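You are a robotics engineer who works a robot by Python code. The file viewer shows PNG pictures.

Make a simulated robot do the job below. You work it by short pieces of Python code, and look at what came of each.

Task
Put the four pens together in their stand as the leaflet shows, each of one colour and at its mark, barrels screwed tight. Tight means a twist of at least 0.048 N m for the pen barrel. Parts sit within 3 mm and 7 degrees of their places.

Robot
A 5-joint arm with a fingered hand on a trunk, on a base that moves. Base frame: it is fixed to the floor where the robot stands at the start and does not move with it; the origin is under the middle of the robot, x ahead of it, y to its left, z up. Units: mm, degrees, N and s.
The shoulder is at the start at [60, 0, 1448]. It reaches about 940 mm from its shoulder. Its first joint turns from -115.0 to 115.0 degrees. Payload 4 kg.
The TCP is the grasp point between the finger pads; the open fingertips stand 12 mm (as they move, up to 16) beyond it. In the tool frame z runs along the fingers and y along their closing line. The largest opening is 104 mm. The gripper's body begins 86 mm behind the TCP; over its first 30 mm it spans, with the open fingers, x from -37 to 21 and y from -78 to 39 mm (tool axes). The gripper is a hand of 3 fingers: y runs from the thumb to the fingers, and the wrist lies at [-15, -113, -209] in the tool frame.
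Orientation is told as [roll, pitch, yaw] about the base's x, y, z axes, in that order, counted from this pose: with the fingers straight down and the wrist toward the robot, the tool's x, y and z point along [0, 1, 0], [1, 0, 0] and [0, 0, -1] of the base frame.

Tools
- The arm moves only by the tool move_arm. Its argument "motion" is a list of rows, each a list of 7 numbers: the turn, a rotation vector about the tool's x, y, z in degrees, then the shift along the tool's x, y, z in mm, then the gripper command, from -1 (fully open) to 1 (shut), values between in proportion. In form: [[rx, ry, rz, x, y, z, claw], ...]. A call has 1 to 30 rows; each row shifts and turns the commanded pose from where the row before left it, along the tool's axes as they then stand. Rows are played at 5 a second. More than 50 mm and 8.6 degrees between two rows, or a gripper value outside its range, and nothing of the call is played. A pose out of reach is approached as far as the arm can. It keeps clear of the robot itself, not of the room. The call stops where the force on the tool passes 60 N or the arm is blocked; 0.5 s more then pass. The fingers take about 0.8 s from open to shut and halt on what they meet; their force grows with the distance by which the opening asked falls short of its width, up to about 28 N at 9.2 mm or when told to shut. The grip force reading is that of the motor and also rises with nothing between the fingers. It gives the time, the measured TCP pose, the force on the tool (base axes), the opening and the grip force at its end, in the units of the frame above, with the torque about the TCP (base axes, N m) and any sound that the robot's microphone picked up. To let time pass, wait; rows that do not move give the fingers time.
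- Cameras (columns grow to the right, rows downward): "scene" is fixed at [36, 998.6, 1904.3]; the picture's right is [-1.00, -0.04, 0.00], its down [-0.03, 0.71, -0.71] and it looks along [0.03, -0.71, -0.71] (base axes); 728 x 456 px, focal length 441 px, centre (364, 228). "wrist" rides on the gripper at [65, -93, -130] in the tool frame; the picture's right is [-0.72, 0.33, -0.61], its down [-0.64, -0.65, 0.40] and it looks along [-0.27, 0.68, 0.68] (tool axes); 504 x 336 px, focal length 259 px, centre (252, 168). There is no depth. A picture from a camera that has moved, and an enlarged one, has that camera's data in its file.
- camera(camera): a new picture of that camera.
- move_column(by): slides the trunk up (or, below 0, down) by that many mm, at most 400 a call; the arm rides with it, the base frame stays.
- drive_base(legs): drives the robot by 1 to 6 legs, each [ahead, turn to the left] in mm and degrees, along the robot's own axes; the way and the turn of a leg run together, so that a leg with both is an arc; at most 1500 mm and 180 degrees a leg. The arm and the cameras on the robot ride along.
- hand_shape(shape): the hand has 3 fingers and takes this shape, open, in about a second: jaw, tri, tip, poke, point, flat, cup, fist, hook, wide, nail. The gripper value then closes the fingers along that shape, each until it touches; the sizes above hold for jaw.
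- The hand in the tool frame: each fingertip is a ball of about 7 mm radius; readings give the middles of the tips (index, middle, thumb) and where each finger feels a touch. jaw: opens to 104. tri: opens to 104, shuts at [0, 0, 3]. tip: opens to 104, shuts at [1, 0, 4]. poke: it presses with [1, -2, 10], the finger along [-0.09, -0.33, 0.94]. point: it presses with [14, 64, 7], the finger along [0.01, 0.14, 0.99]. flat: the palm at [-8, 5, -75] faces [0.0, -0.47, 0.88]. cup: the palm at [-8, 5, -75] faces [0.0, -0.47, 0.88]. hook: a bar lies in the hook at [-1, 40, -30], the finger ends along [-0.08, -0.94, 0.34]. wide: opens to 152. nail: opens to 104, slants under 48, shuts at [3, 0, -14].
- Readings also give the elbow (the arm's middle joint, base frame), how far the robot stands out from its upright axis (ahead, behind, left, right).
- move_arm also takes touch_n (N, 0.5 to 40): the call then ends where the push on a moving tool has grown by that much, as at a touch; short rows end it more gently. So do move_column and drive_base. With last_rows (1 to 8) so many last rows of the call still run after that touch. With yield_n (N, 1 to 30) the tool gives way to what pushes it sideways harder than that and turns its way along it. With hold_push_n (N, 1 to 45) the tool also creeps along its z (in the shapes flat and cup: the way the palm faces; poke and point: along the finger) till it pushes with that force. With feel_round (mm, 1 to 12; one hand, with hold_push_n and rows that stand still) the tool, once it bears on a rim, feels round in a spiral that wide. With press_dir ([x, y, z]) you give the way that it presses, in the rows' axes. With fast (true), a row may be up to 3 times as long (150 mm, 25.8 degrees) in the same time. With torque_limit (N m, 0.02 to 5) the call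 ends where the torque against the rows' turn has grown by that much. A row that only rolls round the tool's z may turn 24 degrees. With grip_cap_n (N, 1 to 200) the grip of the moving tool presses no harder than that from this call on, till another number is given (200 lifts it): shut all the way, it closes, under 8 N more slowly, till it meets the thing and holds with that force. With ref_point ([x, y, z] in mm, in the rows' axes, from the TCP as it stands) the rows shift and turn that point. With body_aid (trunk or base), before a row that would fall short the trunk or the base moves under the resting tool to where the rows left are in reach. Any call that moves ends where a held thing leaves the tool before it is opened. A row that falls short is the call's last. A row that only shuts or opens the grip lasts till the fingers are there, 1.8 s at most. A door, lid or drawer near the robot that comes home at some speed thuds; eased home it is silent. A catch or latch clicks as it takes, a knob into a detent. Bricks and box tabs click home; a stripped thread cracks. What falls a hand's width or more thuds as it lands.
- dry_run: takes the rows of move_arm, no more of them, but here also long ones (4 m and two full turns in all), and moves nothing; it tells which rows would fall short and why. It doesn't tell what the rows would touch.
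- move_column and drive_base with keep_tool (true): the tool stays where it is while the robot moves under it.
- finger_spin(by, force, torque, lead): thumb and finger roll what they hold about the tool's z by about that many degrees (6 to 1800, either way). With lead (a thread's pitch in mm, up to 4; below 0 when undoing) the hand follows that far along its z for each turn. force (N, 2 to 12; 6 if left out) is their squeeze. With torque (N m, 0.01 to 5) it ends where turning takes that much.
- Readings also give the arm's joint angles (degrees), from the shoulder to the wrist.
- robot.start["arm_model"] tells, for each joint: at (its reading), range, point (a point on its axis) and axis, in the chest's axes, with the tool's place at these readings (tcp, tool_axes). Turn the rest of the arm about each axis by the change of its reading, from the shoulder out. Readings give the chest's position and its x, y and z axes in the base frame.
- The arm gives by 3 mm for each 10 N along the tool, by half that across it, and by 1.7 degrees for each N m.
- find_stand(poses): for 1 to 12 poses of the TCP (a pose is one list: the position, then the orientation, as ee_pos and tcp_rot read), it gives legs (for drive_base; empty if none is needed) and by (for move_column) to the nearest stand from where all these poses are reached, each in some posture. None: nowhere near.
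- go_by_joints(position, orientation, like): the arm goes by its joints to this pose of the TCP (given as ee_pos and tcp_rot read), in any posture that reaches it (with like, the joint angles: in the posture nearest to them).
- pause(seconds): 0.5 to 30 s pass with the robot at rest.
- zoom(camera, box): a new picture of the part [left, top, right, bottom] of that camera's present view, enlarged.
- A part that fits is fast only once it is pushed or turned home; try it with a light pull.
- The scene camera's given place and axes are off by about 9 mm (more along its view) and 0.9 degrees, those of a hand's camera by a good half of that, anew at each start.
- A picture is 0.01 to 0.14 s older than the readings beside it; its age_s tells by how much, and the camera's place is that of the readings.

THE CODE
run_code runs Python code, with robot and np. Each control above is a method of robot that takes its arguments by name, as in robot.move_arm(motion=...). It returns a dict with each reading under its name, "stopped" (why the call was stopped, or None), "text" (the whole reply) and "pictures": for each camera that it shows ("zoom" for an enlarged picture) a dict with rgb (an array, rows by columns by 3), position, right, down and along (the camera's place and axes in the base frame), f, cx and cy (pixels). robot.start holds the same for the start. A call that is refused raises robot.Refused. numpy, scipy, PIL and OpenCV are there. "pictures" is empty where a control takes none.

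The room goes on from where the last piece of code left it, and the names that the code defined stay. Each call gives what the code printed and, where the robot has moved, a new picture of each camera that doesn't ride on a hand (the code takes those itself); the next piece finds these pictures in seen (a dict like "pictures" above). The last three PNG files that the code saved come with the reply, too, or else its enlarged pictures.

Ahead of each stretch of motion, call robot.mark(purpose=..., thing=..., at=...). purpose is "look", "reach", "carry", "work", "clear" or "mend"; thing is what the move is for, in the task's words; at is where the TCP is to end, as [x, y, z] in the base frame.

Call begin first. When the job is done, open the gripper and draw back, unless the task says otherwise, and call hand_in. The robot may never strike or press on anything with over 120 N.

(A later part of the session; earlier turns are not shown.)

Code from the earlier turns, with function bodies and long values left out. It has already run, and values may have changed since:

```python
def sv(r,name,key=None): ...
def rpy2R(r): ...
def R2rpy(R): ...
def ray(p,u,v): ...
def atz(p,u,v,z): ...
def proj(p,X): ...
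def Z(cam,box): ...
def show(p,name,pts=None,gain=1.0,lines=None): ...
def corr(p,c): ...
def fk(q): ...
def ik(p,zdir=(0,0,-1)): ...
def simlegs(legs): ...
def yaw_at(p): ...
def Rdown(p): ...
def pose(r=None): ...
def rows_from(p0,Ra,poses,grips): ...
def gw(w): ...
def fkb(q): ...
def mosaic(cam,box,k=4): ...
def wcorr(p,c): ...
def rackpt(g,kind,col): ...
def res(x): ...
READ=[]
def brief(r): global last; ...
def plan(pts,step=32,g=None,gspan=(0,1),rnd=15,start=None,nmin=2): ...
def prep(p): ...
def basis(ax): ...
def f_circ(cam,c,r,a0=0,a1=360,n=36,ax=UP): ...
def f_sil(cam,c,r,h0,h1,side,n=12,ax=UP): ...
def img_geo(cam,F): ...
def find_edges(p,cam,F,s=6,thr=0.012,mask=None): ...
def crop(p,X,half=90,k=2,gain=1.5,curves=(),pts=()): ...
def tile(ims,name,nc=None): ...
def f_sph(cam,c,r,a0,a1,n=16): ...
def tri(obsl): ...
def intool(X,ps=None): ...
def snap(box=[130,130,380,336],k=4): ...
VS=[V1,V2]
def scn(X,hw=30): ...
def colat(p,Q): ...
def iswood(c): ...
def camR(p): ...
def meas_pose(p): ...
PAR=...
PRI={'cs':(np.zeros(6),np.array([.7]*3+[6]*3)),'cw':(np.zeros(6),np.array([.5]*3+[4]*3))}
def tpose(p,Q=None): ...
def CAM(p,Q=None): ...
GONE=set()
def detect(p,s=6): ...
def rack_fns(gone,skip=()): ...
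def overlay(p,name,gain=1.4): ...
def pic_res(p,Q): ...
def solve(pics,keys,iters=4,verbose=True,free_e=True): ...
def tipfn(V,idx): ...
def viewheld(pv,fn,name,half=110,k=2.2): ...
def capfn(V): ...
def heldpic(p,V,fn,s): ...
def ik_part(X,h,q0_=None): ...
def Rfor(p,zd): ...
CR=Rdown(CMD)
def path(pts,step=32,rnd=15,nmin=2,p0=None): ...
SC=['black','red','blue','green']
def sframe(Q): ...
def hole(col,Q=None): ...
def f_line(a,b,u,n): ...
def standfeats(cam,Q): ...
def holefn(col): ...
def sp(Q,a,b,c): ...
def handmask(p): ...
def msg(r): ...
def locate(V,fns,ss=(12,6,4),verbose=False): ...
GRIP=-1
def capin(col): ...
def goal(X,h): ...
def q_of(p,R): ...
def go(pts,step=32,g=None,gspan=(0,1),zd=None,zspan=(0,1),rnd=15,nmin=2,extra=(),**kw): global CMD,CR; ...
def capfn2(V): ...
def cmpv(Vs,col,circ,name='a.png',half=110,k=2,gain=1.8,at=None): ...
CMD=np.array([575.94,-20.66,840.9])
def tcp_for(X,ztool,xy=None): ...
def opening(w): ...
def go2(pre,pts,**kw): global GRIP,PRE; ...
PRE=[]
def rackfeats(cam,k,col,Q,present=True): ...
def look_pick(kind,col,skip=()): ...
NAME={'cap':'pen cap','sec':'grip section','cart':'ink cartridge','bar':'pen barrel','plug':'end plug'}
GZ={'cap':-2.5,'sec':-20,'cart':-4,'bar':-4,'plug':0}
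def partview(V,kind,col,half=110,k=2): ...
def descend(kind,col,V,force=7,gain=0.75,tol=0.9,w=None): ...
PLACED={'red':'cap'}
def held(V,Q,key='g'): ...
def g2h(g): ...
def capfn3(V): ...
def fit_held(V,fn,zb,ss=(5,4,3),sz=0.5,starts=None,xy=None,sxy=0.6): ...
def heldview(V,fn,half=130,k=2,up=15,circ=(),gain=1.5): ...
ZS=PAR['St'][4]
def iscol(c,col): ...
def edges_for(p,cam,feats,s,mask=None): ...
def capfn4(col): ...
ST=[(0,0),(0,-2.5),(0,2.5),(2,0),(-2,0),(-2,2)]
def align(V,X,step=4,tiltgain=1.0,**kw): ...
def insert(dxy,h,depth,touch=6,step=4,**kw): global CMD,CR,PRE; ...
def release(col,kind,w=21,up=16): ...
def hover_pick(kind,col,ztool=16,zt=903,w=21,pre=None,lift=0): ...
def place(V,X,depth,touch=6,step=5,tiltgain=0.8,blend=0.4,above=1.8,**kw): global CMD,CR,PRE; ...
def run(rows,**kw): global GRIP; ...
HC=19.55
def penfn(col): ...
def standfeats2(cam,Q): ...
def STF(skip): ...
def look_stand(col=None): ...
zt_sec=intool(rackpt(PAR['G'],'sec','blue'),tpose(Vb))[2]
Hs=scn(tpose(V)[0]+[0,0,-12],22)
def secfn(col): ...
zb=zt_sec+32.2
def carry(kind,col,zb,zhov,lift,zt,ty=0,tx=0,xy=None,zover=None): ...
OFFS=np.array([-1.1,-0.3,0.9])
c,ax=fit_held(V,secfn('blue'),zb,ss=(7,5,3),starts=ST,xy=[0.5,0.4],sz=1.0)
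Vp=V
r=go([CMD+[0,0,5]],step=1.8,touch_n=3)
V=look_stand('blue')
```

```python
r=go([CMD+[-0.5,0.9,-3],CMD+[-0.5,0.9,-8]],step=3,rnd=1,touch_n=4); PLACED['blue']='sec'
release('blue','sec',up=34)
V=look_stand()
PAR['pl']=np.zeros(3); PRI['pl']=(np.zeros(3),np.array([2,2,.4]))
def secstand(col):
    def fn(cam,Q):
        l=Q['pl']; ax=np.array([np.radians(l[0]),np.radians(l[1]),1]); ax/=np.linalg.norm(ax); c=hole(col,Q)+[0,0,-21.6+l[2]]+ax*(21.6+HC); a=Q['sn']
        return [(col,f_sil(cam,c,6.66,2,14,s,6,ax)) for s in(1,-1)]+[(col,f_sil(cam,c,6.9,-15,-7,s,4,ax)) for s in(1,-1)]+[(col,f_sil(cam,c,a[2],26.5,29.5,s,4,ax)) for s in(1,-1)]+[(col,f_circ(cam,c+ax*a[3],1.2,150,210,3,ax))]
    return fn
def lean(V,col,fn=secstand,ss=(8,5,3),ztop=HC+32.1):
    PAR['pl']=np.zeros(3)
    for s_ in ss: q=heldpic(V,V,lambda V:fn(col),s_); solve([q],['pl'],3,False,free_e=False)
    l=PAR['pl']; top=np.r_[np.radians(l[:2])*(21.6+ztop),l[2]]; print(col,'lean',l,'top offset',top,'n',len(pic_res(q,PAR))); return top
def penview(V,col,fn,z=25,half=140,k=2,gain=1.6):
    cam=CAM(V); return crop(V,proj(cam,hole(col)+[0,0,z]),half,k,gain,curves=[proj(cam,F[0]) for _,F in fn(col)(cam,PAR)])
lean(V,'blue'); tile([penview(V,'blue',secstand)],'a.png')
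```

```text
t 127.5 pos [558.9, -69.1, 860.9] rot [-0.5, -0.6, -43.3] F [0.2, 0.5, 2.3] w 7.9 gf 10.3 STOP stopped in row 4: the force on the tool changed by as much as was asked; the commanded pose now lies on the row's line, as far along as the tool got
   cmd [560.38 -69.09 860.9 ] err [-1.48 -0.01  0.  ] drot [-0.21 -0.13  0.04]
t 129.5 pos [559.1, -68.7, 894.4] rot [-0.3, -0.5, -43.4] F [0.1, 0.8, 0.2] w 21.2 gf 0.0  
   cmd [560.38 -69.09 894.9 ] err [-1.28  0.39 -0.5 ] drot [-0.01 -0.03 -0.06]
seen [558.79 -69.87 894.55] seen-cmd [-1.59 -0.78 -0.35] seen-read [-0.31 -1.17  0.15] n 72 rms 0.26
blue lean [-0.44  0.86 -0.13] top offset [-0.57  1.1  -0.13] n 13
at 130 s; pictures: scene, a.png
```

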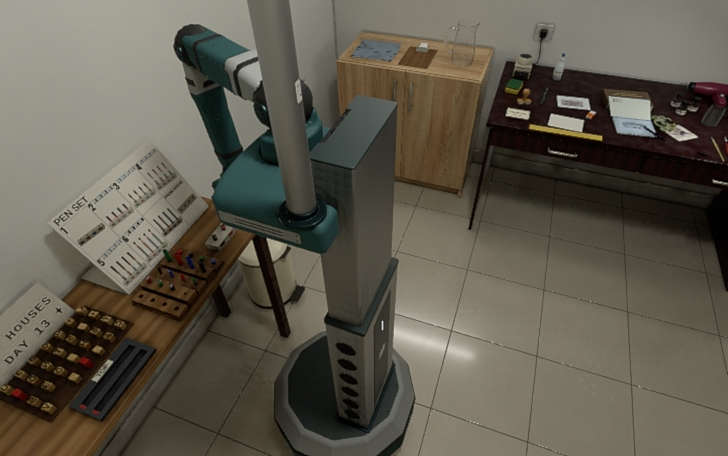

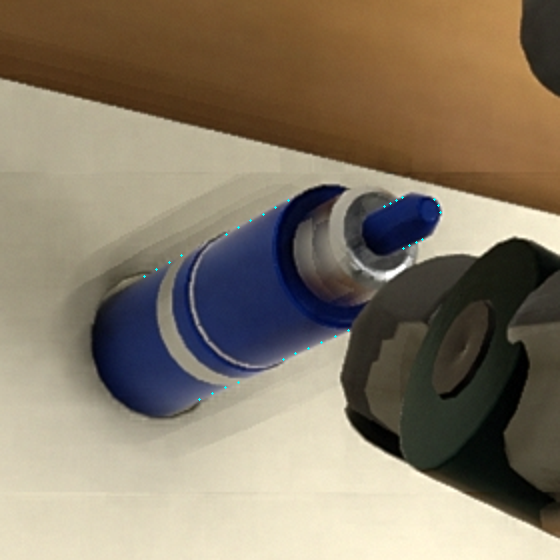

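```python
OFFR=np.array([-0.8,-0.6,-0.3]); PIN=np.array([0.1,-0.3])
V=hover_pick('sec','green',ztool=4); Va,Vb=descend('sec','green',V,gain=0.6); tile([partview(v_,'sec','green',110) for v_ in(Va,Vb)],'a.png')
```

```text
t 132.7 pos [701.9, 225.9, 872.6] rot [-0.1, -0.1, -1.1] F [0.2, -0.6, -1.0] w 21.2 gf 0.2  
   cmd [700.27 225.89 872.3 ] err [1.63 0.01 0.3 ] drot [-0.1  -0.1   0.12]
seen [700.55 225.12 873.15] seen-cmd [ 0.29 -0.77  0.85] seen-read [-1.35 -0.78  0.55] n 196 rms 0.40
part top in tool [ 0.25 -1.4   5.14]
t 134.0 pos [700.5, 224.7, 850.1] rot [-0.1, -0.1, -1.2] F [0.4, 0.4, 0.3] w 21.2 gf 0.0  
   cmd [699.61 225.99 848.96] err [ 0.89 -1.29  1.14] drot [-0.1  -0.1   0.01]
seen [698.94 224.71 849.63] seen-cmd [-0.67 -1.29  0.67] seen-read [-1.56  0.01 -0.47] n 175 rms 0.41
part top in tool [  0.69   0.27 -18.37]
t 135.3 pos [700.4, 225.2, 850.2] rot [-0.1, -0.1, -1.1] F [-0.5, -0.2, 0.1] w 9.2 gf 6.9  
   tips [0.3, 10.7, 3.8] [-0.6, -12.2, 3.6] touch [[1.6, 5.7, 3.4], None, [0.4, -6.5, 2.6]]
seen [698.84 225.26 849.71] seen-cmd [-0.78 -0.73  0.75] seen-read [-1.56  0.06 -0.49] n 179 rms 0.42
part top in tool [  0.15   0.38 -18.3 ]
at 135 s; pictures: scene, a.png
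```

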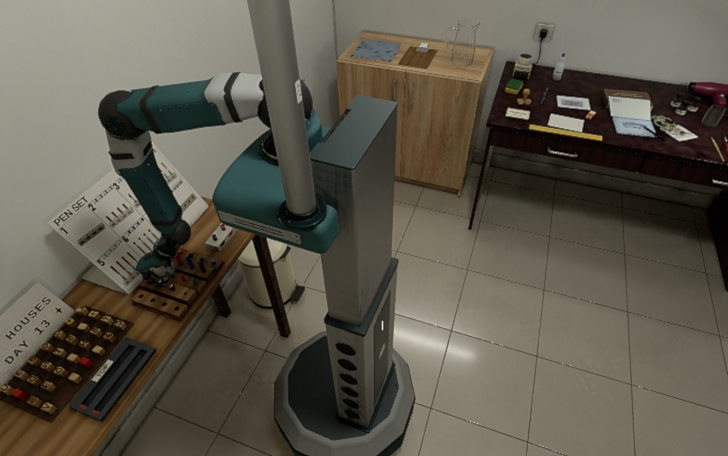

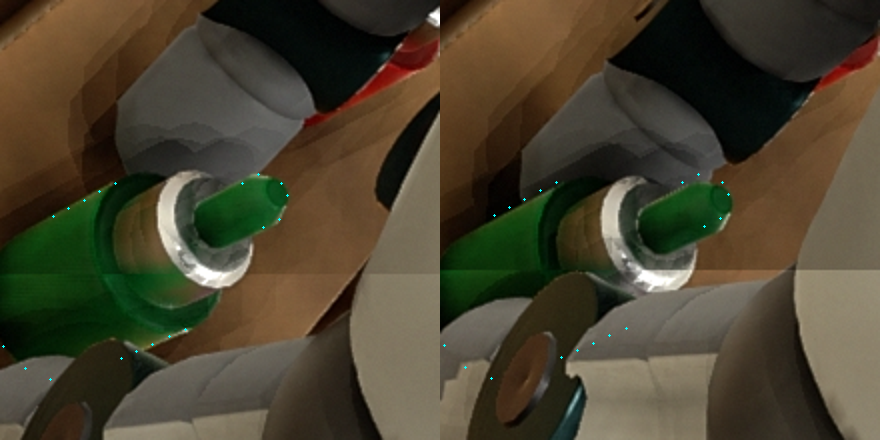

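```python
def carry(kind,col,zb,zhov,lift,zt,ty=0,tx=0,xy=None,zover=None,back=24):
    GONE.add((kind,col)); h=g2h(np.r_[[0.4,0.2] if xy is None else xy,zb,tx,ty]); pt,Rt=ik_part(np.r_[hole(col)[:2],zhov],h); hv=pt-OFFS
    robot.mark(purpose='carry',thing=f'{col} {NAME[kind]}',at=pt.tolist())
    d=hv-CMD; d[2]=0; L=np.linalg.norm(d); d/=L
    zo=zt if zover is None else zover
    global PRE
    # straight out of the rack first, in the same call
    dz=np.diff(np.r_[0,lift*np.array([.14,.42,.72,1.])]); pre=[[0,0,0,*(CR.T@[0,0,z]),GRIP] for z in dz]
    globals()['CMD']=CMD+[0,0,lift]
    pts=[np.r_[CMD[:2],max(zt,CMD[2]+8)]+d*16,np.r_[hv[:2],zo]-d*back,hv]
    r=go2(pre,pts,step=34,zd=Rt[:,2],rnd=18); print('   tips',r['fingertips'][0],r['fingertips'][2],'touch',r.get('touch'))
    return look_stand(col)
zb=intool(rackpt(PAR['G'],'sec','green'),tpose(Vb))[2]+32.2
OFFS=np.array([-1.4,0.,0.])
V=carry('sec','green',zb,ZS+HC+32,33,933,back=12)
c,ax=fit_held(V,secfn('green'),zb,ss=(7,5,3),starts=ST,xy=[0.3,0.]); print('end - mouth',c-hole('green')-[0,0,HC])
tile([heldview(V,secfn('green'),up=-3,circ=[(hole('green')+[0,0,HC],4.6)],gain=1.6,half=140)],'a.png')
lean(V,'blue');
```

```text
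t 140.2 pos [543.4, -114.7, 892.6] rot [0.0, 0.1, -49.3] F [-0.2, 0.2, -0.7] w 9.8 gf 7.1  
   cmd [ 545.58 -116.91  893.  ] err [-2.18  2.21 -0.4 ] drot [0.   0.1  0.07]
   tips [1.0, 10.0, 4.1] [-0.6, -12.2, 3.6] touch [[1.0, 5.9, 4.1], None, [0.0, -7.1, 2.9]]
seen [ 543.49 -117.03  892.69] seen-cmd [-2.09 -0.11 -0.31] seen-read [ 0.09 -2.33  0.09] n 63 rms 0.35
held [ 0.13 -0.3  13.98  0.2   0.21] score 18.5/22 end in tool [ 0.09 -0.34 13.98] axis [ 0.33 -0.09]
end - mouth [-1.28  0.11 31.61]
blue lean [-0.36  0.62 -0.12] top offset [-0.46  0.79 -0.12] n 14
at 140 s; pictures: scene, a.png
```

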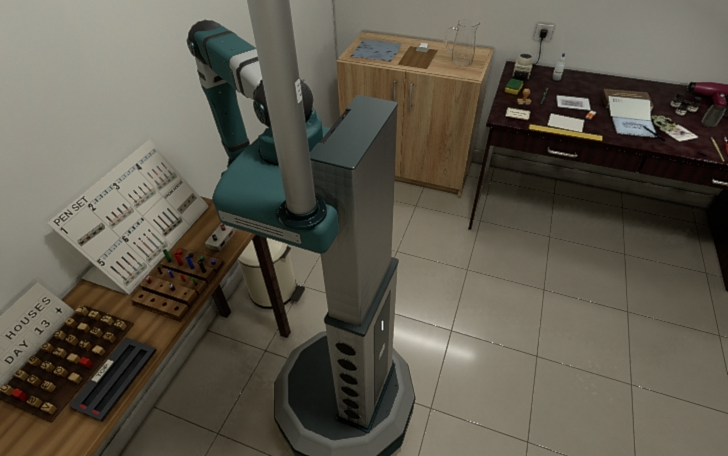

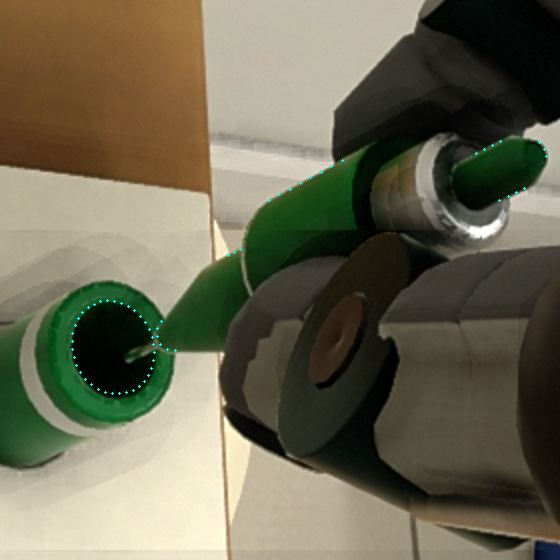

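```python
def put_sec(col,V,zb):
    robot.mark(purpose='work',thing=f'{col} grip section',at=(hole(col)+[0,0,HC+zb]).tolist())
    r=place(V,hole(col)+[0,0,HC],6,touch=6,above=22,blend=0.5,tiltgain=0.5,grip_cap_n=10)
    V=look_stand(col); c,ax=fit_held(V,secfn(col),zb-0.6,ss=(7,5,3),starts=ST,xy=PAR['g'][:2],sz=1.0); print('end - mouth',c-hole(col)-[0,0,HC])
    tile([heldview(V,secfn(col),up=3,circ=[(hole(col)+[0,0,HC],6.9)],gain=1.6,half=140)],'a.png'); return r,V
r,V=put_sec('green',V,zb)
```

```text
t 143.1 pos [545.2, -116.7, 860.9] rot [0.0, -0.1, -49.5] F [0.6, 0.2, 1.8] w 7.8 gf 10.4 STOP stopped in row 11: the force on the tool changed by as much as was asked; the commanded pose now lies on the row's line, as far along as the tool got
   cmd [ 546.47 -117.06  860.9 ] err [-1.27  0.36  0.  ] drot [-0.1   0.   -0.06]
   tips [1.0, 10.0, 4.1] [-0.6, -12.2, 3.6] touch [[1.5, 5.8, 3.7], None, [-0.2, -7.1, 3.1]] ['heard: snap']
seen [ 545.58 -117.42  860.06] seen-cmd [-0.89 -0.36 -0.84] seen-read [ 0.38 -0.72 -0.84] n 71 rms 0.49
held [ 0.15 -0.42 13.15  1.87 -0.55] score 15.7/18 end in tool [-0.17 -0.33 13.15] axis [0.88 1.68]
end - mouth [ 0.66 -0.49 -0.18]
at 143 s; pictures: scene, a.png
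```

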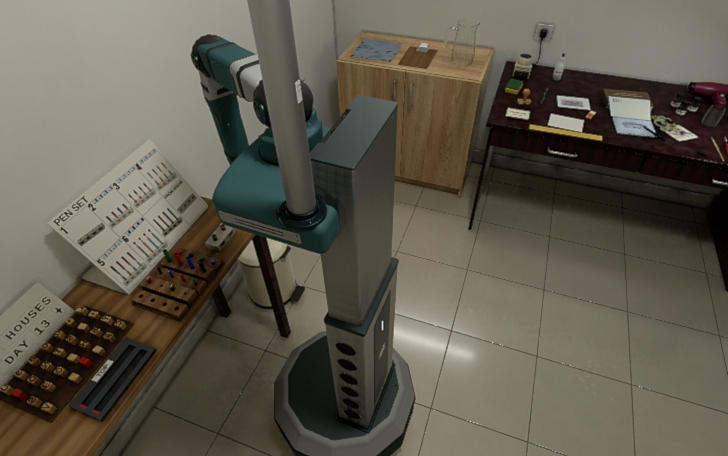

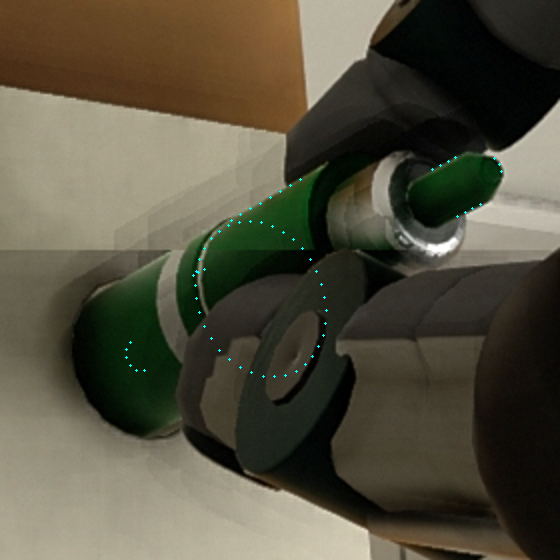

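```python
PLACED['green']='sec'
release('green','sec',up=36)
V=look_stand(); lean(V,'green'); im=penview(V,'green',secstand,half=110)
V=hover_pick('sec','red',ztool=4); Va,Vb=descend('sec','red',V,gain=0.6); tile([im]+[partview(v_,'sec','red',110) for v_ in(Vb,)],'a.png')
```

```text
t 145.1 pos [544.8, -117.3, 895.3] rot [0.0, -0.1, -49.5] F [-0.2, -0.7, -0.7] w 20.4 gf 0.2  
   cmd [ 546.47 -117.06  896.9 ] err [-1.67 -0.24 -1.6 ] drot [-0.1   0.   -0.06]
seen [ 545.35 -117.81  895.25] seen-cmd [-1.12 -0.75 -1.65] seen-read [ 0.55 -0.51 -0.05] n 64 rms 0.23
green lean [-0.32  0.71 -0.1 ] top offset [-0.41  0.9  -0.1 ] n 11
t 148.6 pos [738.9, 212.0, 869.9] rot [0.0, 0.3, -2.7] F [0.4, 0.6, -0.3] w 20.4 gf 0.1  
   cmd [741.19 212.58 872.3 ] err [-2.29 -0.58 -2.4 ] drot [-0.    0.3  -0.07]
seen [739.16 212.07 870.51] seen-cmd [-2.04 -0.52 -1.79] seen-read [0.26 0.07 0.61] n 132 rms 0.43
part top in tool [0.07 0.95 2.5 ]
t 149.7 pos [740.3, 211.7, 850.2] rot [0.0, 0.3, -2.7] F [-0.6, -0.8, 0.3] w 20.4 gf 0.1  
   cmd [741.94 212.53 851.6 ] err [-1.64 -0.83 -1.4 ] drot [-0.    0.3  -0.07]
seen [740.43 212.28 849.91] seen-cmd [-1.51 -0.25 -1.69] seen-read [ 0.13  0.58 -0.29] n 129 rms 0.46
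part top in tool [ -0.15  -0.41 -18.09]
t 151.0 pos [740.5, 211.7, 850.2] rot [0.0, 0.2, -2.7] F [0.5, -0.5, 0.0] w 7.9 gf 6.9  
   tips [0.8, 10.5, 4.3] [0.2, -14.0, 3.3] touch [[1.4, 4.9, 4.7], None, [-0.2, -8.6, 3.2]]
seen [740.61 212.22 849.89] seen-cmd [-1.32 -0.31 -1.71] seen-read [ 0.11  0.52 -0.31] n 137 rms 0.48
part top in tool [ -0.11  -0.56 -18.12]
at 151 s; pictures: scene, a.png
```

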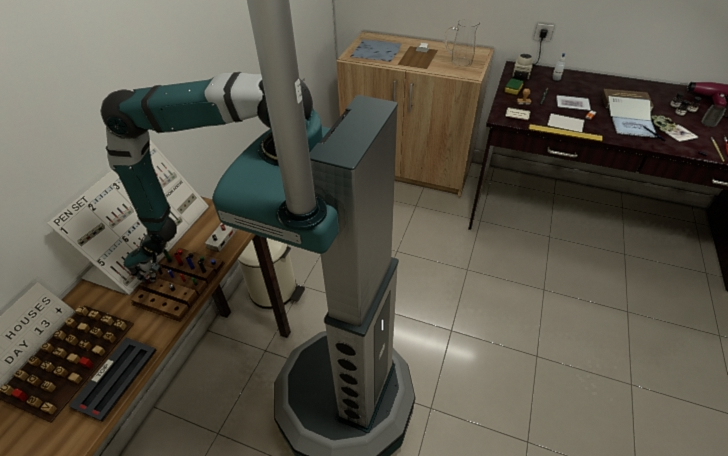

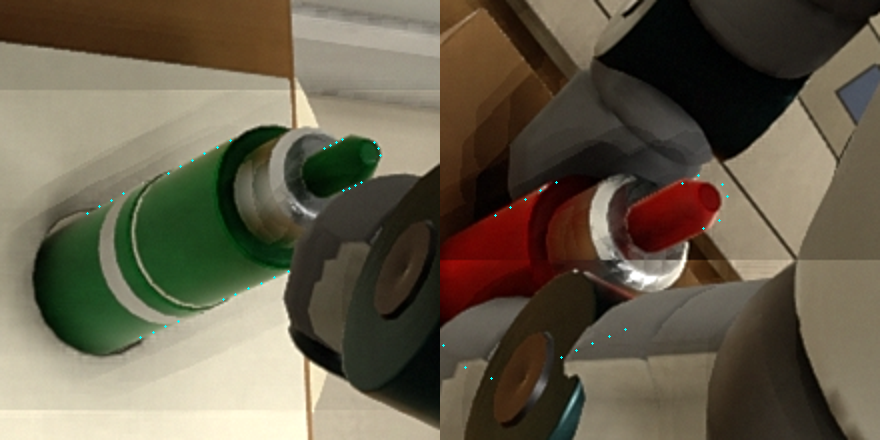

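```python
zb=intool(rackpt(PAR['G'],'sec','red'),tpose(Vb))[2]+32.2
OFFS=np.array([-0.9,-0.3,-1.2])
V=carry('sec','red',zb,ZS+HC+32,33,934,zover=915,back=16)
c,ax=fit_held(V,secfn('red'),zb,ss=(7,5,3),starts=ST,xy=[0.3,-0.7]); d=c-hole('red')-[0,0,HC]; print('end - mouth',d)
im=heldview(V,secfn('red'),up=-3,circ=[(hole('red')+[0,0,HC],4.6)],gain=1.6,half=140); im.save('b.png')
if np.hypot(*d[:2])<3 and np.hypot(*ax[:2])<0.06: r,V=put_sec('red',V,zb)
```

```text
t 154.9 pos [575.7, -21.7, 893.3] rot [0.1, 0.0, -37.8] F [-0.2, -0.1, 0.7] w 8.3 gf 6.9  
   cmd [576.1  -21.61 894.38] err [-0.4  -0.09 -1.08] drot [ 0.1   0.   -0.26]
   tips [0.8, 10.5, 4.3] [0.2, -14.0, 3.3] touch [[1.0, 4.6, 4.1], None, [-0.1, -8.6, 3.1]]
seen [576.46 -21.95 893.14] seen-cmd [ 0.36 -0.34 -1.24] seen-read [ 0.76 -0.25 -0.16] n 82 rms 0.31
held [ 0.27 -1.32 14.44  0.85 -0.09] score 16.1/21 end in tool [ 0.11 -1.31 14.44] axis [0.29 0.64]
end - mouth [-0.07  0.67 31.61]
t 157.6 pos [576.1, -22.3, 860.7] rot [0.3, -0.1, -37.9] F [-0.3, -0.1, 2.5] w 6.2 gf 10.5 STOP stopped in row 11: the force on the tool changed by as much as was asked; the commanded pose now lies on the row's line, as far along as the tool got
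   cmd [576.78 -22.38 860.7 ] err [-0.68  0.08  0.  ] drot [-0.13 -0.14  0.29]
   tips [0.9, 9.0, 3.8] [0.3, -13.2, 2.8] touch [[1.2, 4.4, 4.7], None, [1.0, -7.9, 2.8]] ['heard: snap']
seen [575.8  -22.34 861.04] seen-cmd [-0.97  0.04  0.34] seen-read [-0.3  -0.04  0.34] n 85 rms 0.38
held [ 0.65 -1.36 13.69  1.5  -1.46] score 15.9/18 end in tool [ 0.38 -1.1  13.69] axis [-0.49  1.8 ]
end - mouth [-0.37  0.42  0.25]
at 158 s; pictures: scene, b.png, a.png
```

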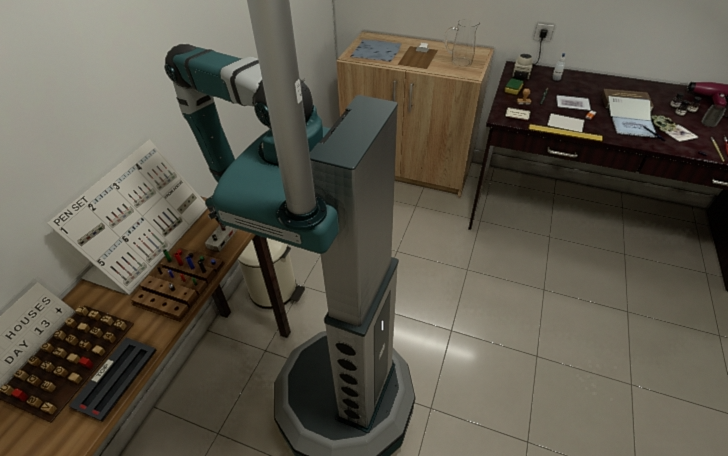

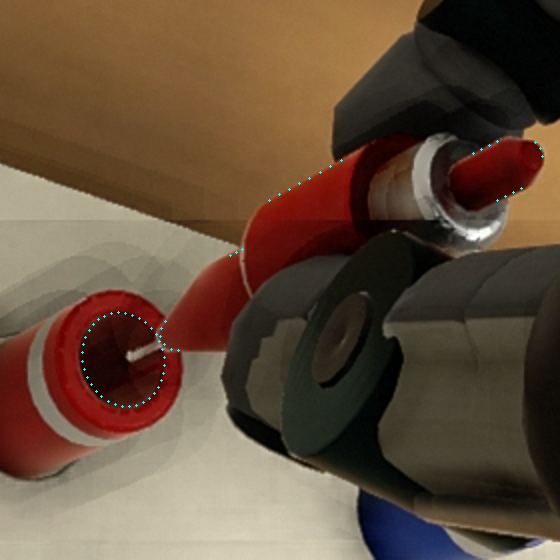

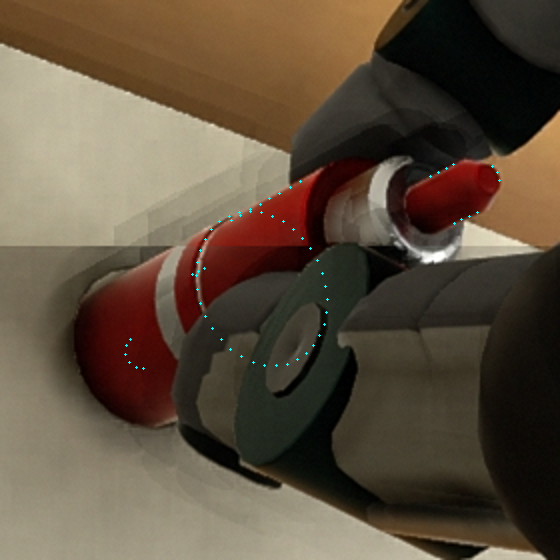

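```python
PLACED['red']='sec'
release('red','sec',up=36)
V=look_stand(); SECV=[V]; lean(V,'red'); im=penview(V,'red',secstand,half=110)
OFFR=np.array([-0.8,-0.6,-0.7])
V=hover_pick('sec','black',ztool=4); Va,Vb=descend('sec','black',V,gain=0.6); tile([im]+[partview(v_,'sec','black',110) for v_ in(Vb,)],'a.png')
```

```text
t 159.6 pos [575.6, -22.8, 897.4] rot [0.3, 0.0, -38.1] F [-0.2, 0.4, -0.6] w 20.9 gf 0.0  
   cmd [576.78 -22.38 896.7 ] err [-1.18 -0.42  0.7 ] drot [-0.13 -0.04  0.09]
seen [575.81 -22.78 896.58] seen-cmd [-0.96 -0.4  -0.12] seen-read [ 0.21  0.02 -0.82] n 83 rms 0.28
red lean [-0.13  0.71 -0.14] top offset [-0.17  0.91 -0.14] n 16
t 162.3 pos [660.6, 240.2, 873.5] rot [-0.1, -0.2, 0.6] F [0.5, 0.4, 0.3] w 20.9 gf 0.0  
   cmd [659.34 239.2  872.7 ] err [1.26 1.   0.8 ] drot [-0.1  -0.2   0.14]
seen [660.03 240.1  873.47] seen-cmd [0.7  0.9  0.77] seen-read [-0.57 -0.1  -0.03] n 225 rms 0.39
part top in tool [-1.39 -1.83  5.46]
t 163.6 pos [657.2, 238.9, 849.8] rot [-0.1, -0.3, 0.5] F [0.7, 0.5, -0.1] w 20.9 gf 0.2  
   cmd [658.44 238.3  849.03] err [-1.24  0.6   0.77] drot [-0.1  -0.3   0.16]
seen [657.37 238.53 849.16] seen-cmd [-1.07  0.22  0.12] seen-read [ 0.17 -0.37 -0.64] n 184 rms 0.41
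part top in tool [  0.17   0.92 -18.84]
t 164.9 pos [657.5, 238.9, 849.8] rot [-0.1, -0.3, 0.5] F [1.5, -0.1, -0.5] w 8.0 gf 6.8  
   tips [0.8, 10.2, 4.2] [-0.8, -13.2, 2.5] touch [[0.8, 6.6, 5.1], None, [-0.3, -6.9, 3.5]]
seen [657.74 238.5  849.15] seen-cmd [-0.7   0.19  0.11] seen-read [ 0.24 -0.4  -0.65] n 197 rms 0.35
part top in tool [  0.21   0.57 -18.85]
at 165 s; pictures: scene, a.png
```

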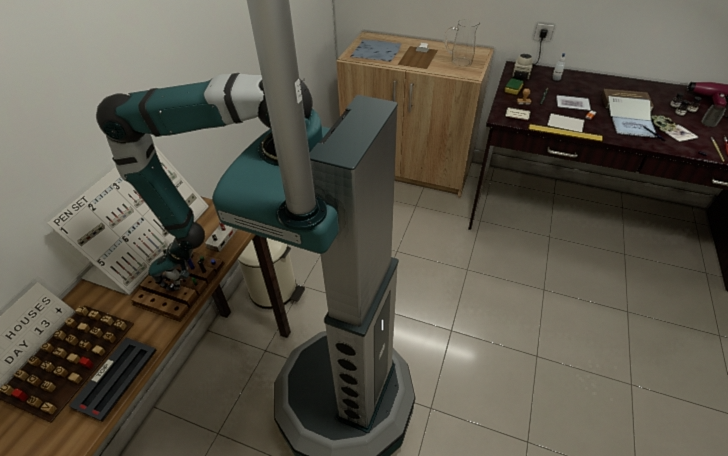

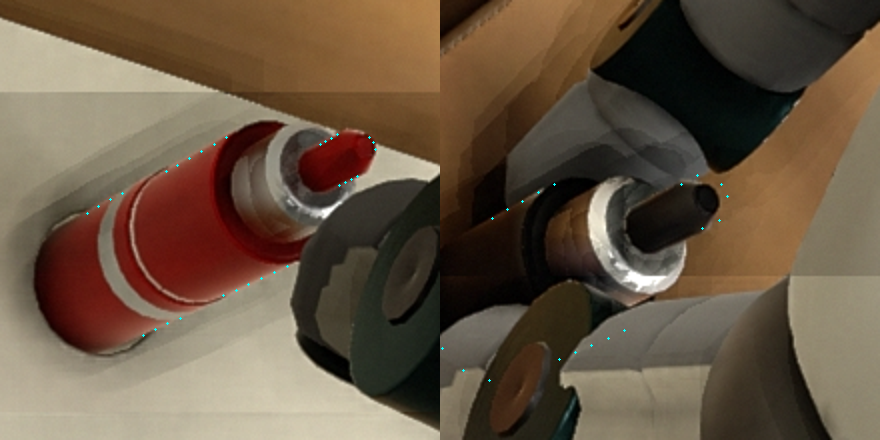

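```python
zb=intool(rackpt(PAR['G'],'sec','black'),tpose(Vb))[2]+32.2
OFFS=np.array([-0.7,-0.3,-0.2])
V=carry('sec','black',zb,ZS+HC+32,33,933,zover=918,back=24)
c,ax=fit_held(V,secfn('black'),zb,ss=(7,5,3),starts=ST,xy=[0.2,-0.3]); d=c-hole('black')-[0,0,HC]; print('end - mouth',d)
im=heldview(V,secfn('black'),up=-3,circ=[(hole('black')+[0,0,HC],4.6)],gain=1.6,half=140); im.save('b.png')
if np.hypot(*d[:2])<3 and np.hypot(*ax[:2])<0.06: r,V=put_sec('black',V,zb)
```

```text
t 168.4 pos [591.0, 27.8, 891.4] rot [0.2, -0.1, -30.8] F [0.0, -0.4, 0.6] w 6.6 gf 7.1  
   cmd [591.42  25.89 892.64] err [-0.42  1.91 -1.24] drot [ 0.2  -0.1   0.06]
   tips [0.8, 10.2, 4.2] [-0.8, -13.2, 2.5] touch [[0.2, 5.9, 4.8], None, [-0.4, -7.6, 2.6]]
seen [591.39  26.85 892.43] seen-cmd [-0.03  0.96 -0.21] seen-read [ 0.39 -0.95  1.03] n 107 rms 0.28
held [ 0.48 -0.43 13.7   1.9  -2.44] score 6.7/10 end in tool [ 0.14  0.01 13.7 ] axis [-1.2   2.65]
end - mouth [ 0.38  1.19 31.64]
t 171.2 pos [591.8, 24.6, 860.1] rot [1.0, 1.2, -32.3] F [0.3, -0.6, 2.9] w 7.4 gf 10.2 STOP stopped in row 11: the force on the tool changed by as much as was asked; the commanded pose now lies on the row's line, as far along as the tool got
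   cmd [591.51  25.04 860.1 ] err [ 0.29 -0.44  0.  ] drot [ 0.05 -0.02  0.09]
   tips [0.8, 10.2, 4.2] [0.8, -13.4, 3.8] touch [[0.9, 6.2, 4.1], None, [-0.3, -7.1, 4.0]] ['heard: snap']
seen [591.38  24.97 860.19] seen-cmd [-0.13 -0.07  0.09] seen-read [-0.42  0.37  0.09] n 100 rms 0.23
held [ 0.71 -0.43 13.65  0.78 -0.62] score 10.3/15 end in tool [ 0.58 -0.32 13.65] axis [ 0.42 -0.63]
end - mouth [ 0.19  0.18 -0.54]
at 171 s; pictures: scene, b.png, a.png
```

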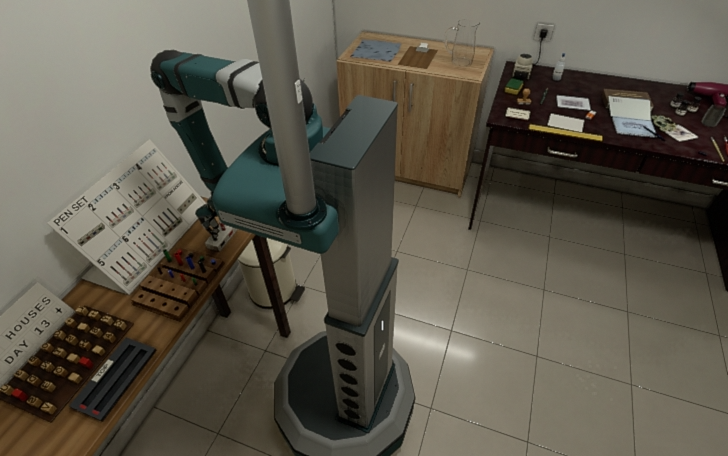

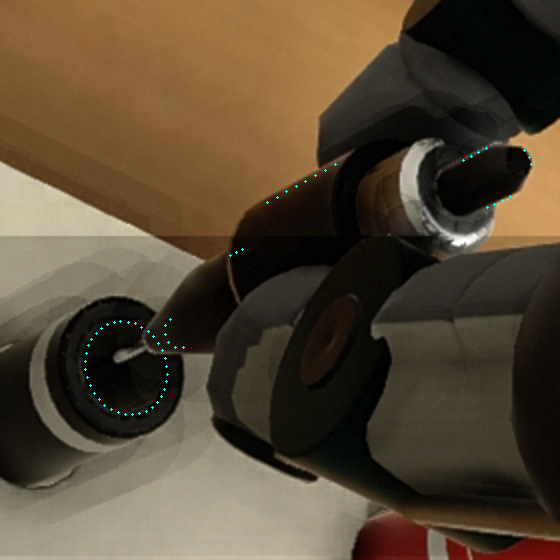

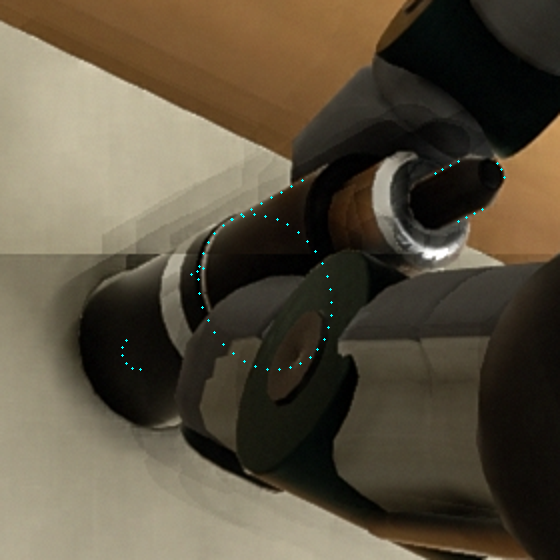

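```python
PLACED['black']='sec'
release('black','sec',up=36)
V=look_stand(); lean(V,'black'); ims=[penview(V,'black',secstand,half=110)]
Hs=scn(hole('black')+[0,-20,25],24); cam=CAM(Hs)
show(Hs,'b.png',gain=1.5,pts=[proj(cam,hole(c)+[0,0,50.8]) for c in SC],lines=[proj(cam,f_circ(cam,hole(c)+[0,0,z],r_,0,359)[0]) for c in SC for z,r_ in((0,7.5),(34.8,6.66))])
# the blue pen from every wrist picture in which it stood free
cand=[v for v in VS if v['i']>=VS.index(SECV[0])-12 and tpose(v)[0][1]<60 and np.linalg.norm(tpose(v)[0][:2]-hole('blue')[:2])>20] if False else None
vv=[v for v in VS[40:] if tpose(v)[0][1]<60 and v['tcp'][0][2]>855 and v['read']>=[i for i,r_ in enumerate(READ) if r_['time']>129][0]]
print([(v['i'],tpose(v)[0].round()) for v in vv])
PRI['pl']=(np.zeros(3),np.array([2,2,2.]))
for col in('blue',):
    PAR['pl']=np.array([0,0,-.8])
    for s_ in(5,3):
        qs=[]
        for v in vv:
            q=heldpic(v,v,lambda V:secstand(col),s_); q['mask']=handmask(v) if np.linalg.norm(tpose(v)[0][:2]-hole(col)[:2])>20 else q['mask']; detect(q,s_); qs.append(q)
        solve(qs,['pl'],3,s_==3,free_e=False)
tile(ims,'a.png')
```

```text
t 173.2 pos [591.5, 25.4, 896.3] rot [1.1, 1.2, -32.4] F [0.7, 0.0, -0.6] w 21.8 gf 0.1  
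   cmd [591.51  25.04 896.1 ] err [-0.01  0.36  0.2 ] drot [ 0.15 -0.02 -0.01]
seen [591.86  25.29 895.65] seen-cmd [ 0.35  0.25 -0.45] seen-read [ 0.36 -0.11 -0.65] n 101 rms 0.34
black lean [-0.18  0.76 -0.17] top offset [-0.23  0.97 -0.17] n 16
[(54, array([559., -70., 895.])), (58, array([ 543., -117.,  893.])), (59, array([ 546., -117.,  860.])), (60, array([ 545., -118.,  895.])), (64, array([576., -22., 893.])), (65, array([576., -22., 861.])), (66, array([576., -23., 897.])), (70, array([591.,  27., 892.])), (71, array([591.,  25., 860.])), (72, array([592.,  25., 896.]))]
n 116 rms 0.58
  pl [-0.14  0.18 -1.1 ] +- [0.02 0.06 0.1 ]
at 173 s; pictures: scene, b.png, a.png
```

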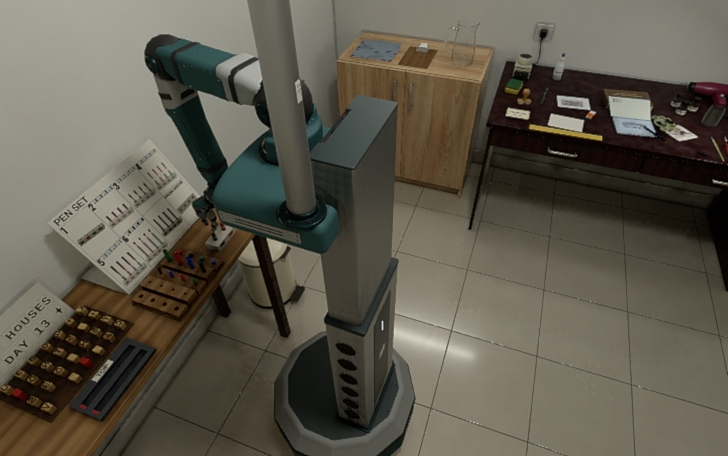

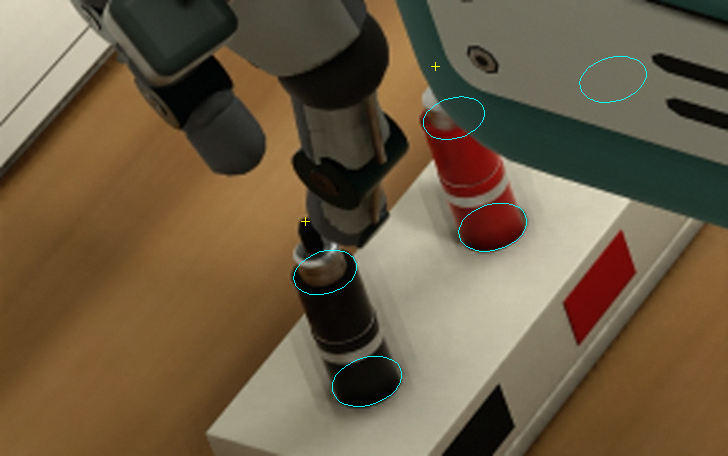

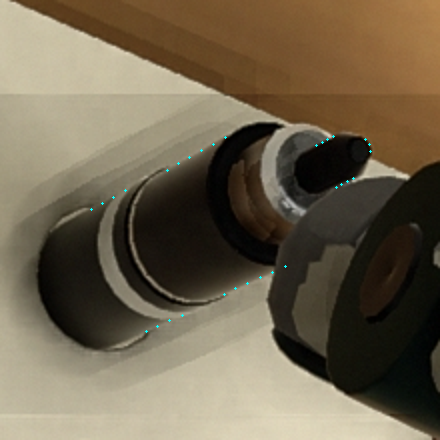

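```python
HS=50.55; GZ['cart']=-9; OFFR=np.array([-0.7,-0.3,-0.2])
def descend(kind,col,V,force=7,gain=0.75,tol=0.9,w=None):
    X=rackpt(PAR['G'],kind,col); off=tpose(V)[0]-CMD; off[:2]=off[:2]*gain+OFFR[:2]*(1-gain); d=tcp_for(X,GZ[kind])-off-CMD
    r=go([CMD+[d[0],d[1],d[2]*.35],CMD+d],step=8,rnd=3,g=None if w is None else gw(w))
    V=look_pick(kind,col); e=intool(X,tpose(V))-np.r_[PIN,GZ[kind]]
    if abs(e[0])>tol or abs(e[1])>1.6 or abs(e[2])>2:
        r=go([CMD+CR@(e*[.8,.8,.8])],step=2,nmin=2,extra=[[0,0,0,0,0,0,1]],grip_cap_n=force)
    else: r=run([[0,0,0,0,0,0,1]],grip_cap_n=force)
    print('   tips',r['fingertips'][0],r['fingertips'][2],'touch',r.get('touch'))
    V2_=look_pick(kind,col,[(kind,col)]); return V,V2_
PIN=np.array([0.2,-0.3])
V=hover_pick('cart','green',ztool=14,w=16); Va,Vb=descend('cart','green',V,force=5,gain=0.4,tol=0.8); tile([partview(v_,'cart','green',120) for v_ in(Va,Vb)],'a.png')
```

```text
t 175.4 pos [603.6, 206.9, 863.6] rot [0.1, 0.1, -4.6] F [0.3, 0.1, -0.2] w 13.6 gf 0.1  
   cmd [603.75 207.34 865.83] err [-0.15 -0.44 -2.23] drot [ 0.1   0.1  -0.16]
seen [603.07 207.02 864.67] seen-cmd [-0.68 -0.32 -1.17] seen-read [-0.53  0.12  1.07] n 108 rms 0.35
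part top in tool [ 0.17 -0.31 13.04]
t 176.5 pos [602.6, 207.8, 842.4] rot [0.1, 0.1, -4.6] F [1.2, 0.1, -0.3] w 17.8 gf 0.1  
   cmd [603.74 207.34 843.8 ] err [-1.14  0.46 -1.4 ] drot [ 0.1   0.1  -0.17]
seen [602.62 206.31 843.02] seen-cmd [-1.12 -1.03 -0.77] seen-read [ 0.02 -1.49  0.62] n 70 rms 0.44
part top in tool [ 0.98  0.05 -8.6 ]
t 177.6 pos [602.8, 207.7, 842.6] rot [0.1, 0.1, -4.6] F [0.2, -0.1, 0.2] w 6.6 gf 5.1  
   tips [1.4, 7.3, 4.3] [-0.2, -10.2, 2.9] touch [[1.8, 3.2, 3.5], None, [1.6, -4.8, 2.5]]
seen [602.76 206.21 843.41] seen-cmd [-0.98 -1.14 -0.38] seen-read [-0.04 -1.49  0.81] n 81 rms 0.30
part top in tool [ 1.08 -0.09 -8.21]
at 178 s; pictures: scene, a.png
```

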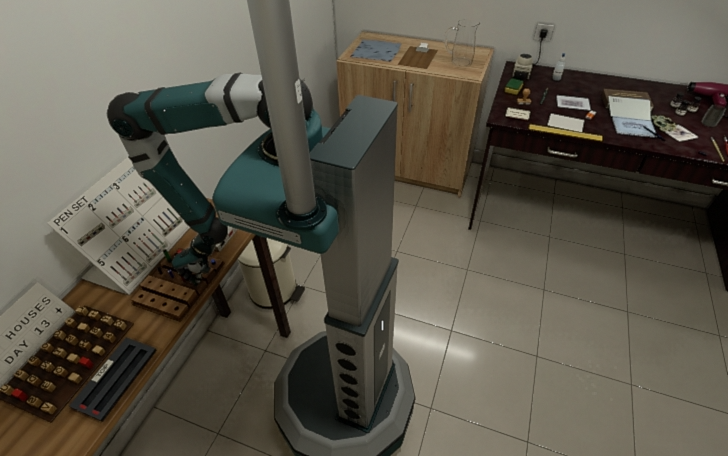

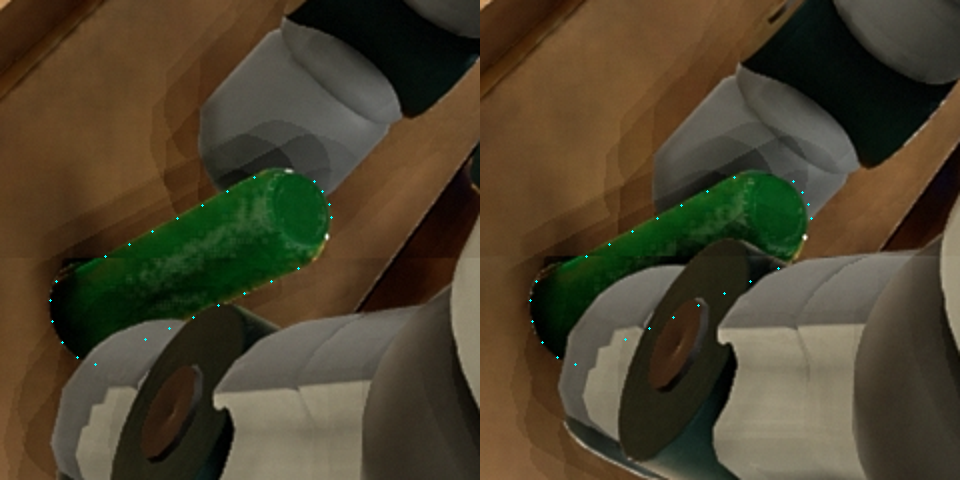

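```python
zt_c=intool(rackpt(PAR['G'],'cart','green'),tpose(Vb))[2]
robot.mark(purpose='carry',thing='green ink cartridge',at=(hole('green')+[0,0,85]).tolist())
r=go([CMD+[0,0,55]],step=16); GONE.add(('cart','green')); print(r['fingertips'],r.get('touch'))
V=snap([70,130,380,336]); locate(V,rack_fns(GONE),ss=(14,7,4)); Hs=scn(tpose(V)[0]+[0,0,-15],22)
t,R=tpose(V); ims=[]
for p in (V,Hs):
    cam=CAM(p); c=t+R@[1,-0.2,zt_c]
    ims.append(crop(p,proj(cam,c-[0,0,24]),150 if p is V else 200,2 if p is V else 1.5,1.6,curves=[proj(cam,f_circ(cam,c-[0,0,h],r_,n=30)[0]) for h,r_ in[(0,3.3),(37,4.06),(47,4.06)]]))
tile(ims,'a.png')
```

```text
t 179.0 pos [603.1, 207.5, 897.2] rot [0.2, 0.1, -4.6] F [-0.3, -0.3, -0.1] w 4.4 gf 4.7  
   cmd [603.74 207.34 898.8 ] err [-0.64  0.16 -1.6 ] drot [ 0.2   0.1  -0.17]
[[1.4, 7.3, 4.3], [-8.8, -2.4, -56.9], [-0.2, -10.2, 2.9]] [[1.4, 2.7, 4.1], None, [0.5, -4.2, 2.8]]
seen [602.97 207.12 897.83] seen-cmd [-0.78 -0.23 -0.97] seen-read [-0.13 -0.38  0.63] n 199 rms 0.36
at 179 s; pictures: scene, a.png
```

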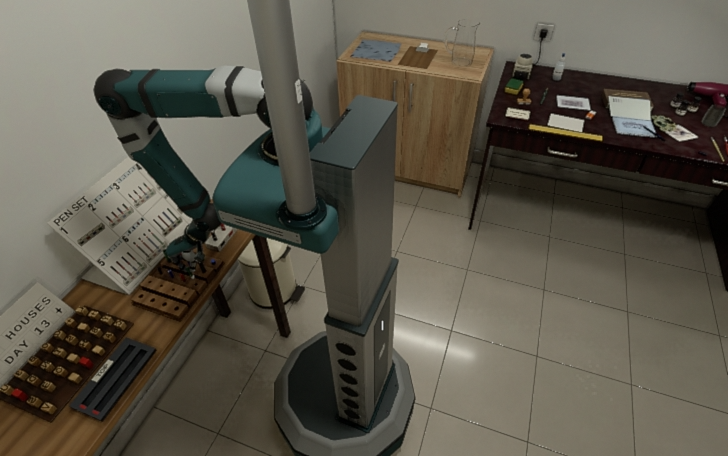

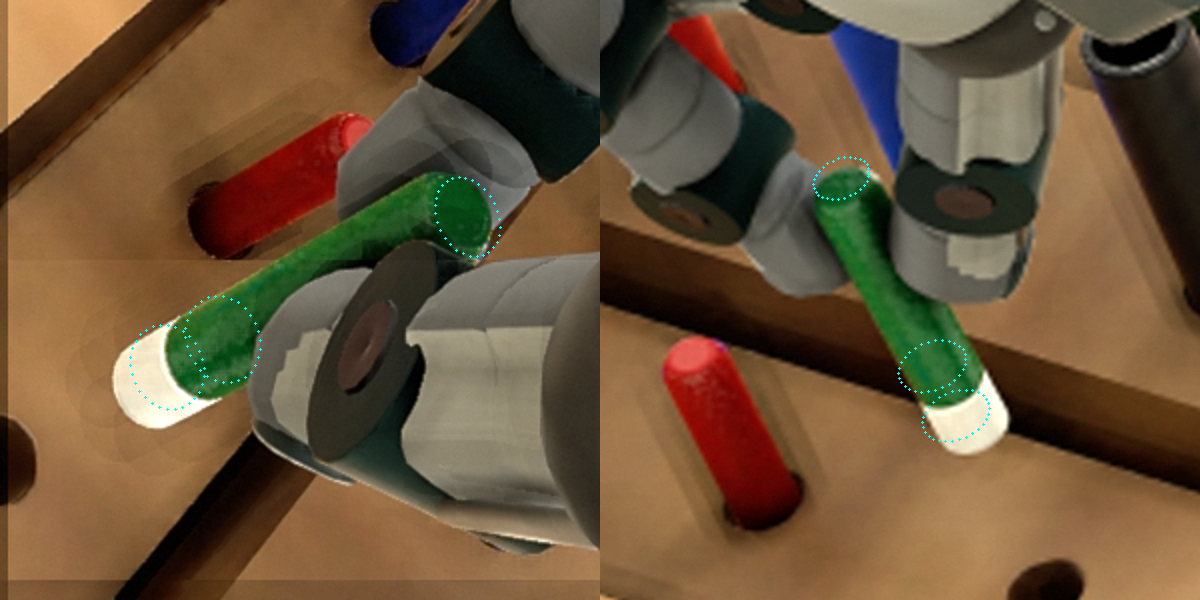

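```python
PAR['cd']=np.array([48.5,9.5,4.06,3.3]); PRI['cd']=(PAR['cd'].copy(),np.array([2,2,.2,.3]))
def cartfn(col,white=True):
  def mk(V):
    def fn(cam,Q):
        c,ax=held(V,Q); L,w,r,rt=Q['cd']
        F=[(col,f_sil(cam,c,r,w+1.5,L-2,-1,18,ax)),(col,f_sil(cam,c,r,w+.8,w+3,1,3,ax)),(col,f_circ(cam,c+ax*w,r,-65,65,12,ax)),(col,f_circ(cam,c+ax*L,rt,150,230,6,ax))]
        if white: F+=[('any',f_circ(cam,c+ax*.4,r-.2,-60,60,10,ax)),('any',f_sil(cam,c,r,2,w-1.5,-1,5,ax)),('any',f_sil(cam,c,r,2,w-1.5,1,5,ax))]
        return F
    return fn
  return mk
PAR['g']=np.array([0.6,-0.2,41,2,0.]); PRI['g']=(PAR['g'].copy(),np.array([.8,.8,2,3,3]))
for s_ in(10,6,4,3):
    qs=[heldpic(V,V,cartfn('green'),s_),heldpic(Hs,V,cartfn('green'),s_)]; solve(qs,['g','cd'],4,s_==3,free_e=False)
print('top in tool',PAR['g'][2]-PAR['cd'][0],zt_c)
c,ax=held(V,PAR); cam=CAM(Hs)
tile([heldview(V,cartfn('green'),up=22,half=130),crop(Hs,proj(cam,c+ax*22),130,2,1.5,curves=[proj(cam,F[0]) for _,F in cartfn('green')(V)(cam,PAR)])],'a.png')
```

```text
n 83 rms 0.65
  g [ 1.38 -0.55 42.13  1.47  1.28] +- [0.11 0.14 0.2  0.25 0.32]
  cd [50.03 10.56  4.16  3.27] +- [0.46 0.13 0.03 0.26]
top in tool -7.89211234659949 -8.214699148327133
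at 179 s; pictures: a.png
```

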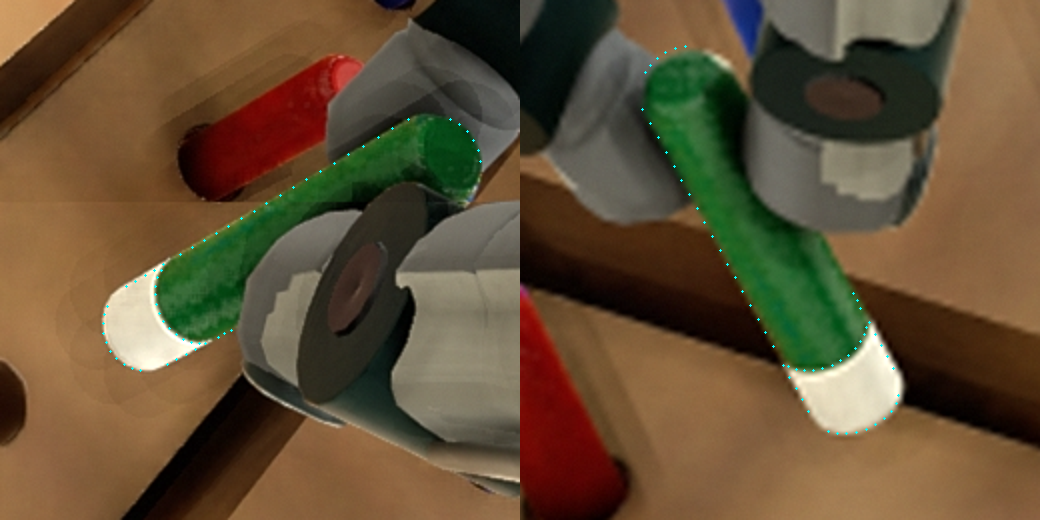

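```python
g0=PAR['g'].copy(); zb=g0[2]; PRI['pl']=(np.array([0,0,-1.1]),np.array([1,1,.15]))
def lean(V,col,fn=secstand,ss=(6,4,3),ztop=HC+32.1):
    PAR['pl']=PRI['pl'][0].copy()
    for s_ in ss: q=heldpic(V,V,lambda V:fn(col),s_); solve([q],['pl'],3,False,free_e=False)
    l=PAR['pl']; top=np.r_[np.radians(l[:2])*(21.6+ztop),l[2]]; print(col,'lean',l,'top offset',top,'n',len(pic_res(q,PAR))); return top
def carry2(kind,col,g,zhov,zt,zover,back=16):
    h=g2h(g); pt,Rt=ik_part(np.r_[hole(col)[:2],zhov],h); hv=pt-OFFS
    robot.mark(purpose='carry',thing=f'{col} {NAME[kind]}',at=pt.tolist())
    d=hv-CMD; d[2]=0; d/=np.linalg.norm(d)
    pts=[np.r_[CMD[:2],max(zt,CMD[2]+4)]+d*14,np.r_[hv[:2],zover]-d*back,hv]
    r=go(pts,step=32,zd=Rt[:,2],rnd=16); print('   tips',r['fingertips'][0],r['fingertips'][2],'touch',r.get('touch'))
    return look_stand(col)
OFFS=np.array([-1.3,-0.3,-0.7])
V=carry2('cart','green',g0,ZS+HS+6,936,936)
c,ax=fit_held(V,cartfn('green',False),zb,ss=(6,4,3),starts=[g0[3:],(0,0)],xy=g0[:2],sxy=0.4,sz=0.25); top=lean(V,'green')
print('end - spigot',c-hole('green')-[top[0],top[1],HS])
def both(V,fn,col,pfn,z,half=150,k=2,gain=1.5):
    cam=CAM(V); return crop(V,proj(cam,hole(col)+[0,0,z]),half,k,gain,curves=[proj(cam,F[0]) for _,F in fn(V)(cam,PAR)+pfn(col)(cam,PAR)])
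tile([both(V,cartfn('green'),'green',secstand,65,170)],'a.png')
```

```text
t 182.5 pos [545.2, -116.8, 926.1] rot [1.6, -1.0, -51.6] F [0.0, -0.2, 0.5] w 3.0 gf 2.9  
   cmd [ 545.05 -117.79  926.92] err [ 0.15  0.99 -0.82] drot [ 0.13  0.28 -0.04]
   tips [0.7, 6.9, 4.8] [-0.2, -10.2, 2.9] touch [[1.3, 2.8, 3.0], None, [1.5, -5.0, 2.8]]
seen [ 545.03 -117.58  925.86] seen-cmd [-0.02  0.21 -1.07] seen-read [-0.17 -0.78 -0.24] n 56 rms 0.39
held [ 1.91 -0.34 42.16  1.45  1.82] score 29.9/34 end in tool [ 0.93 -1.57 42.16] axis [ 0.29 -0.62]
green lean [-0.14 -0.18 -1.1 ] top offset [-0.18 -0.23 -1.1 ] n 9
end - spigot [1.81 1.34 5.62]
at 182 s; pictures: scene, a.png
```

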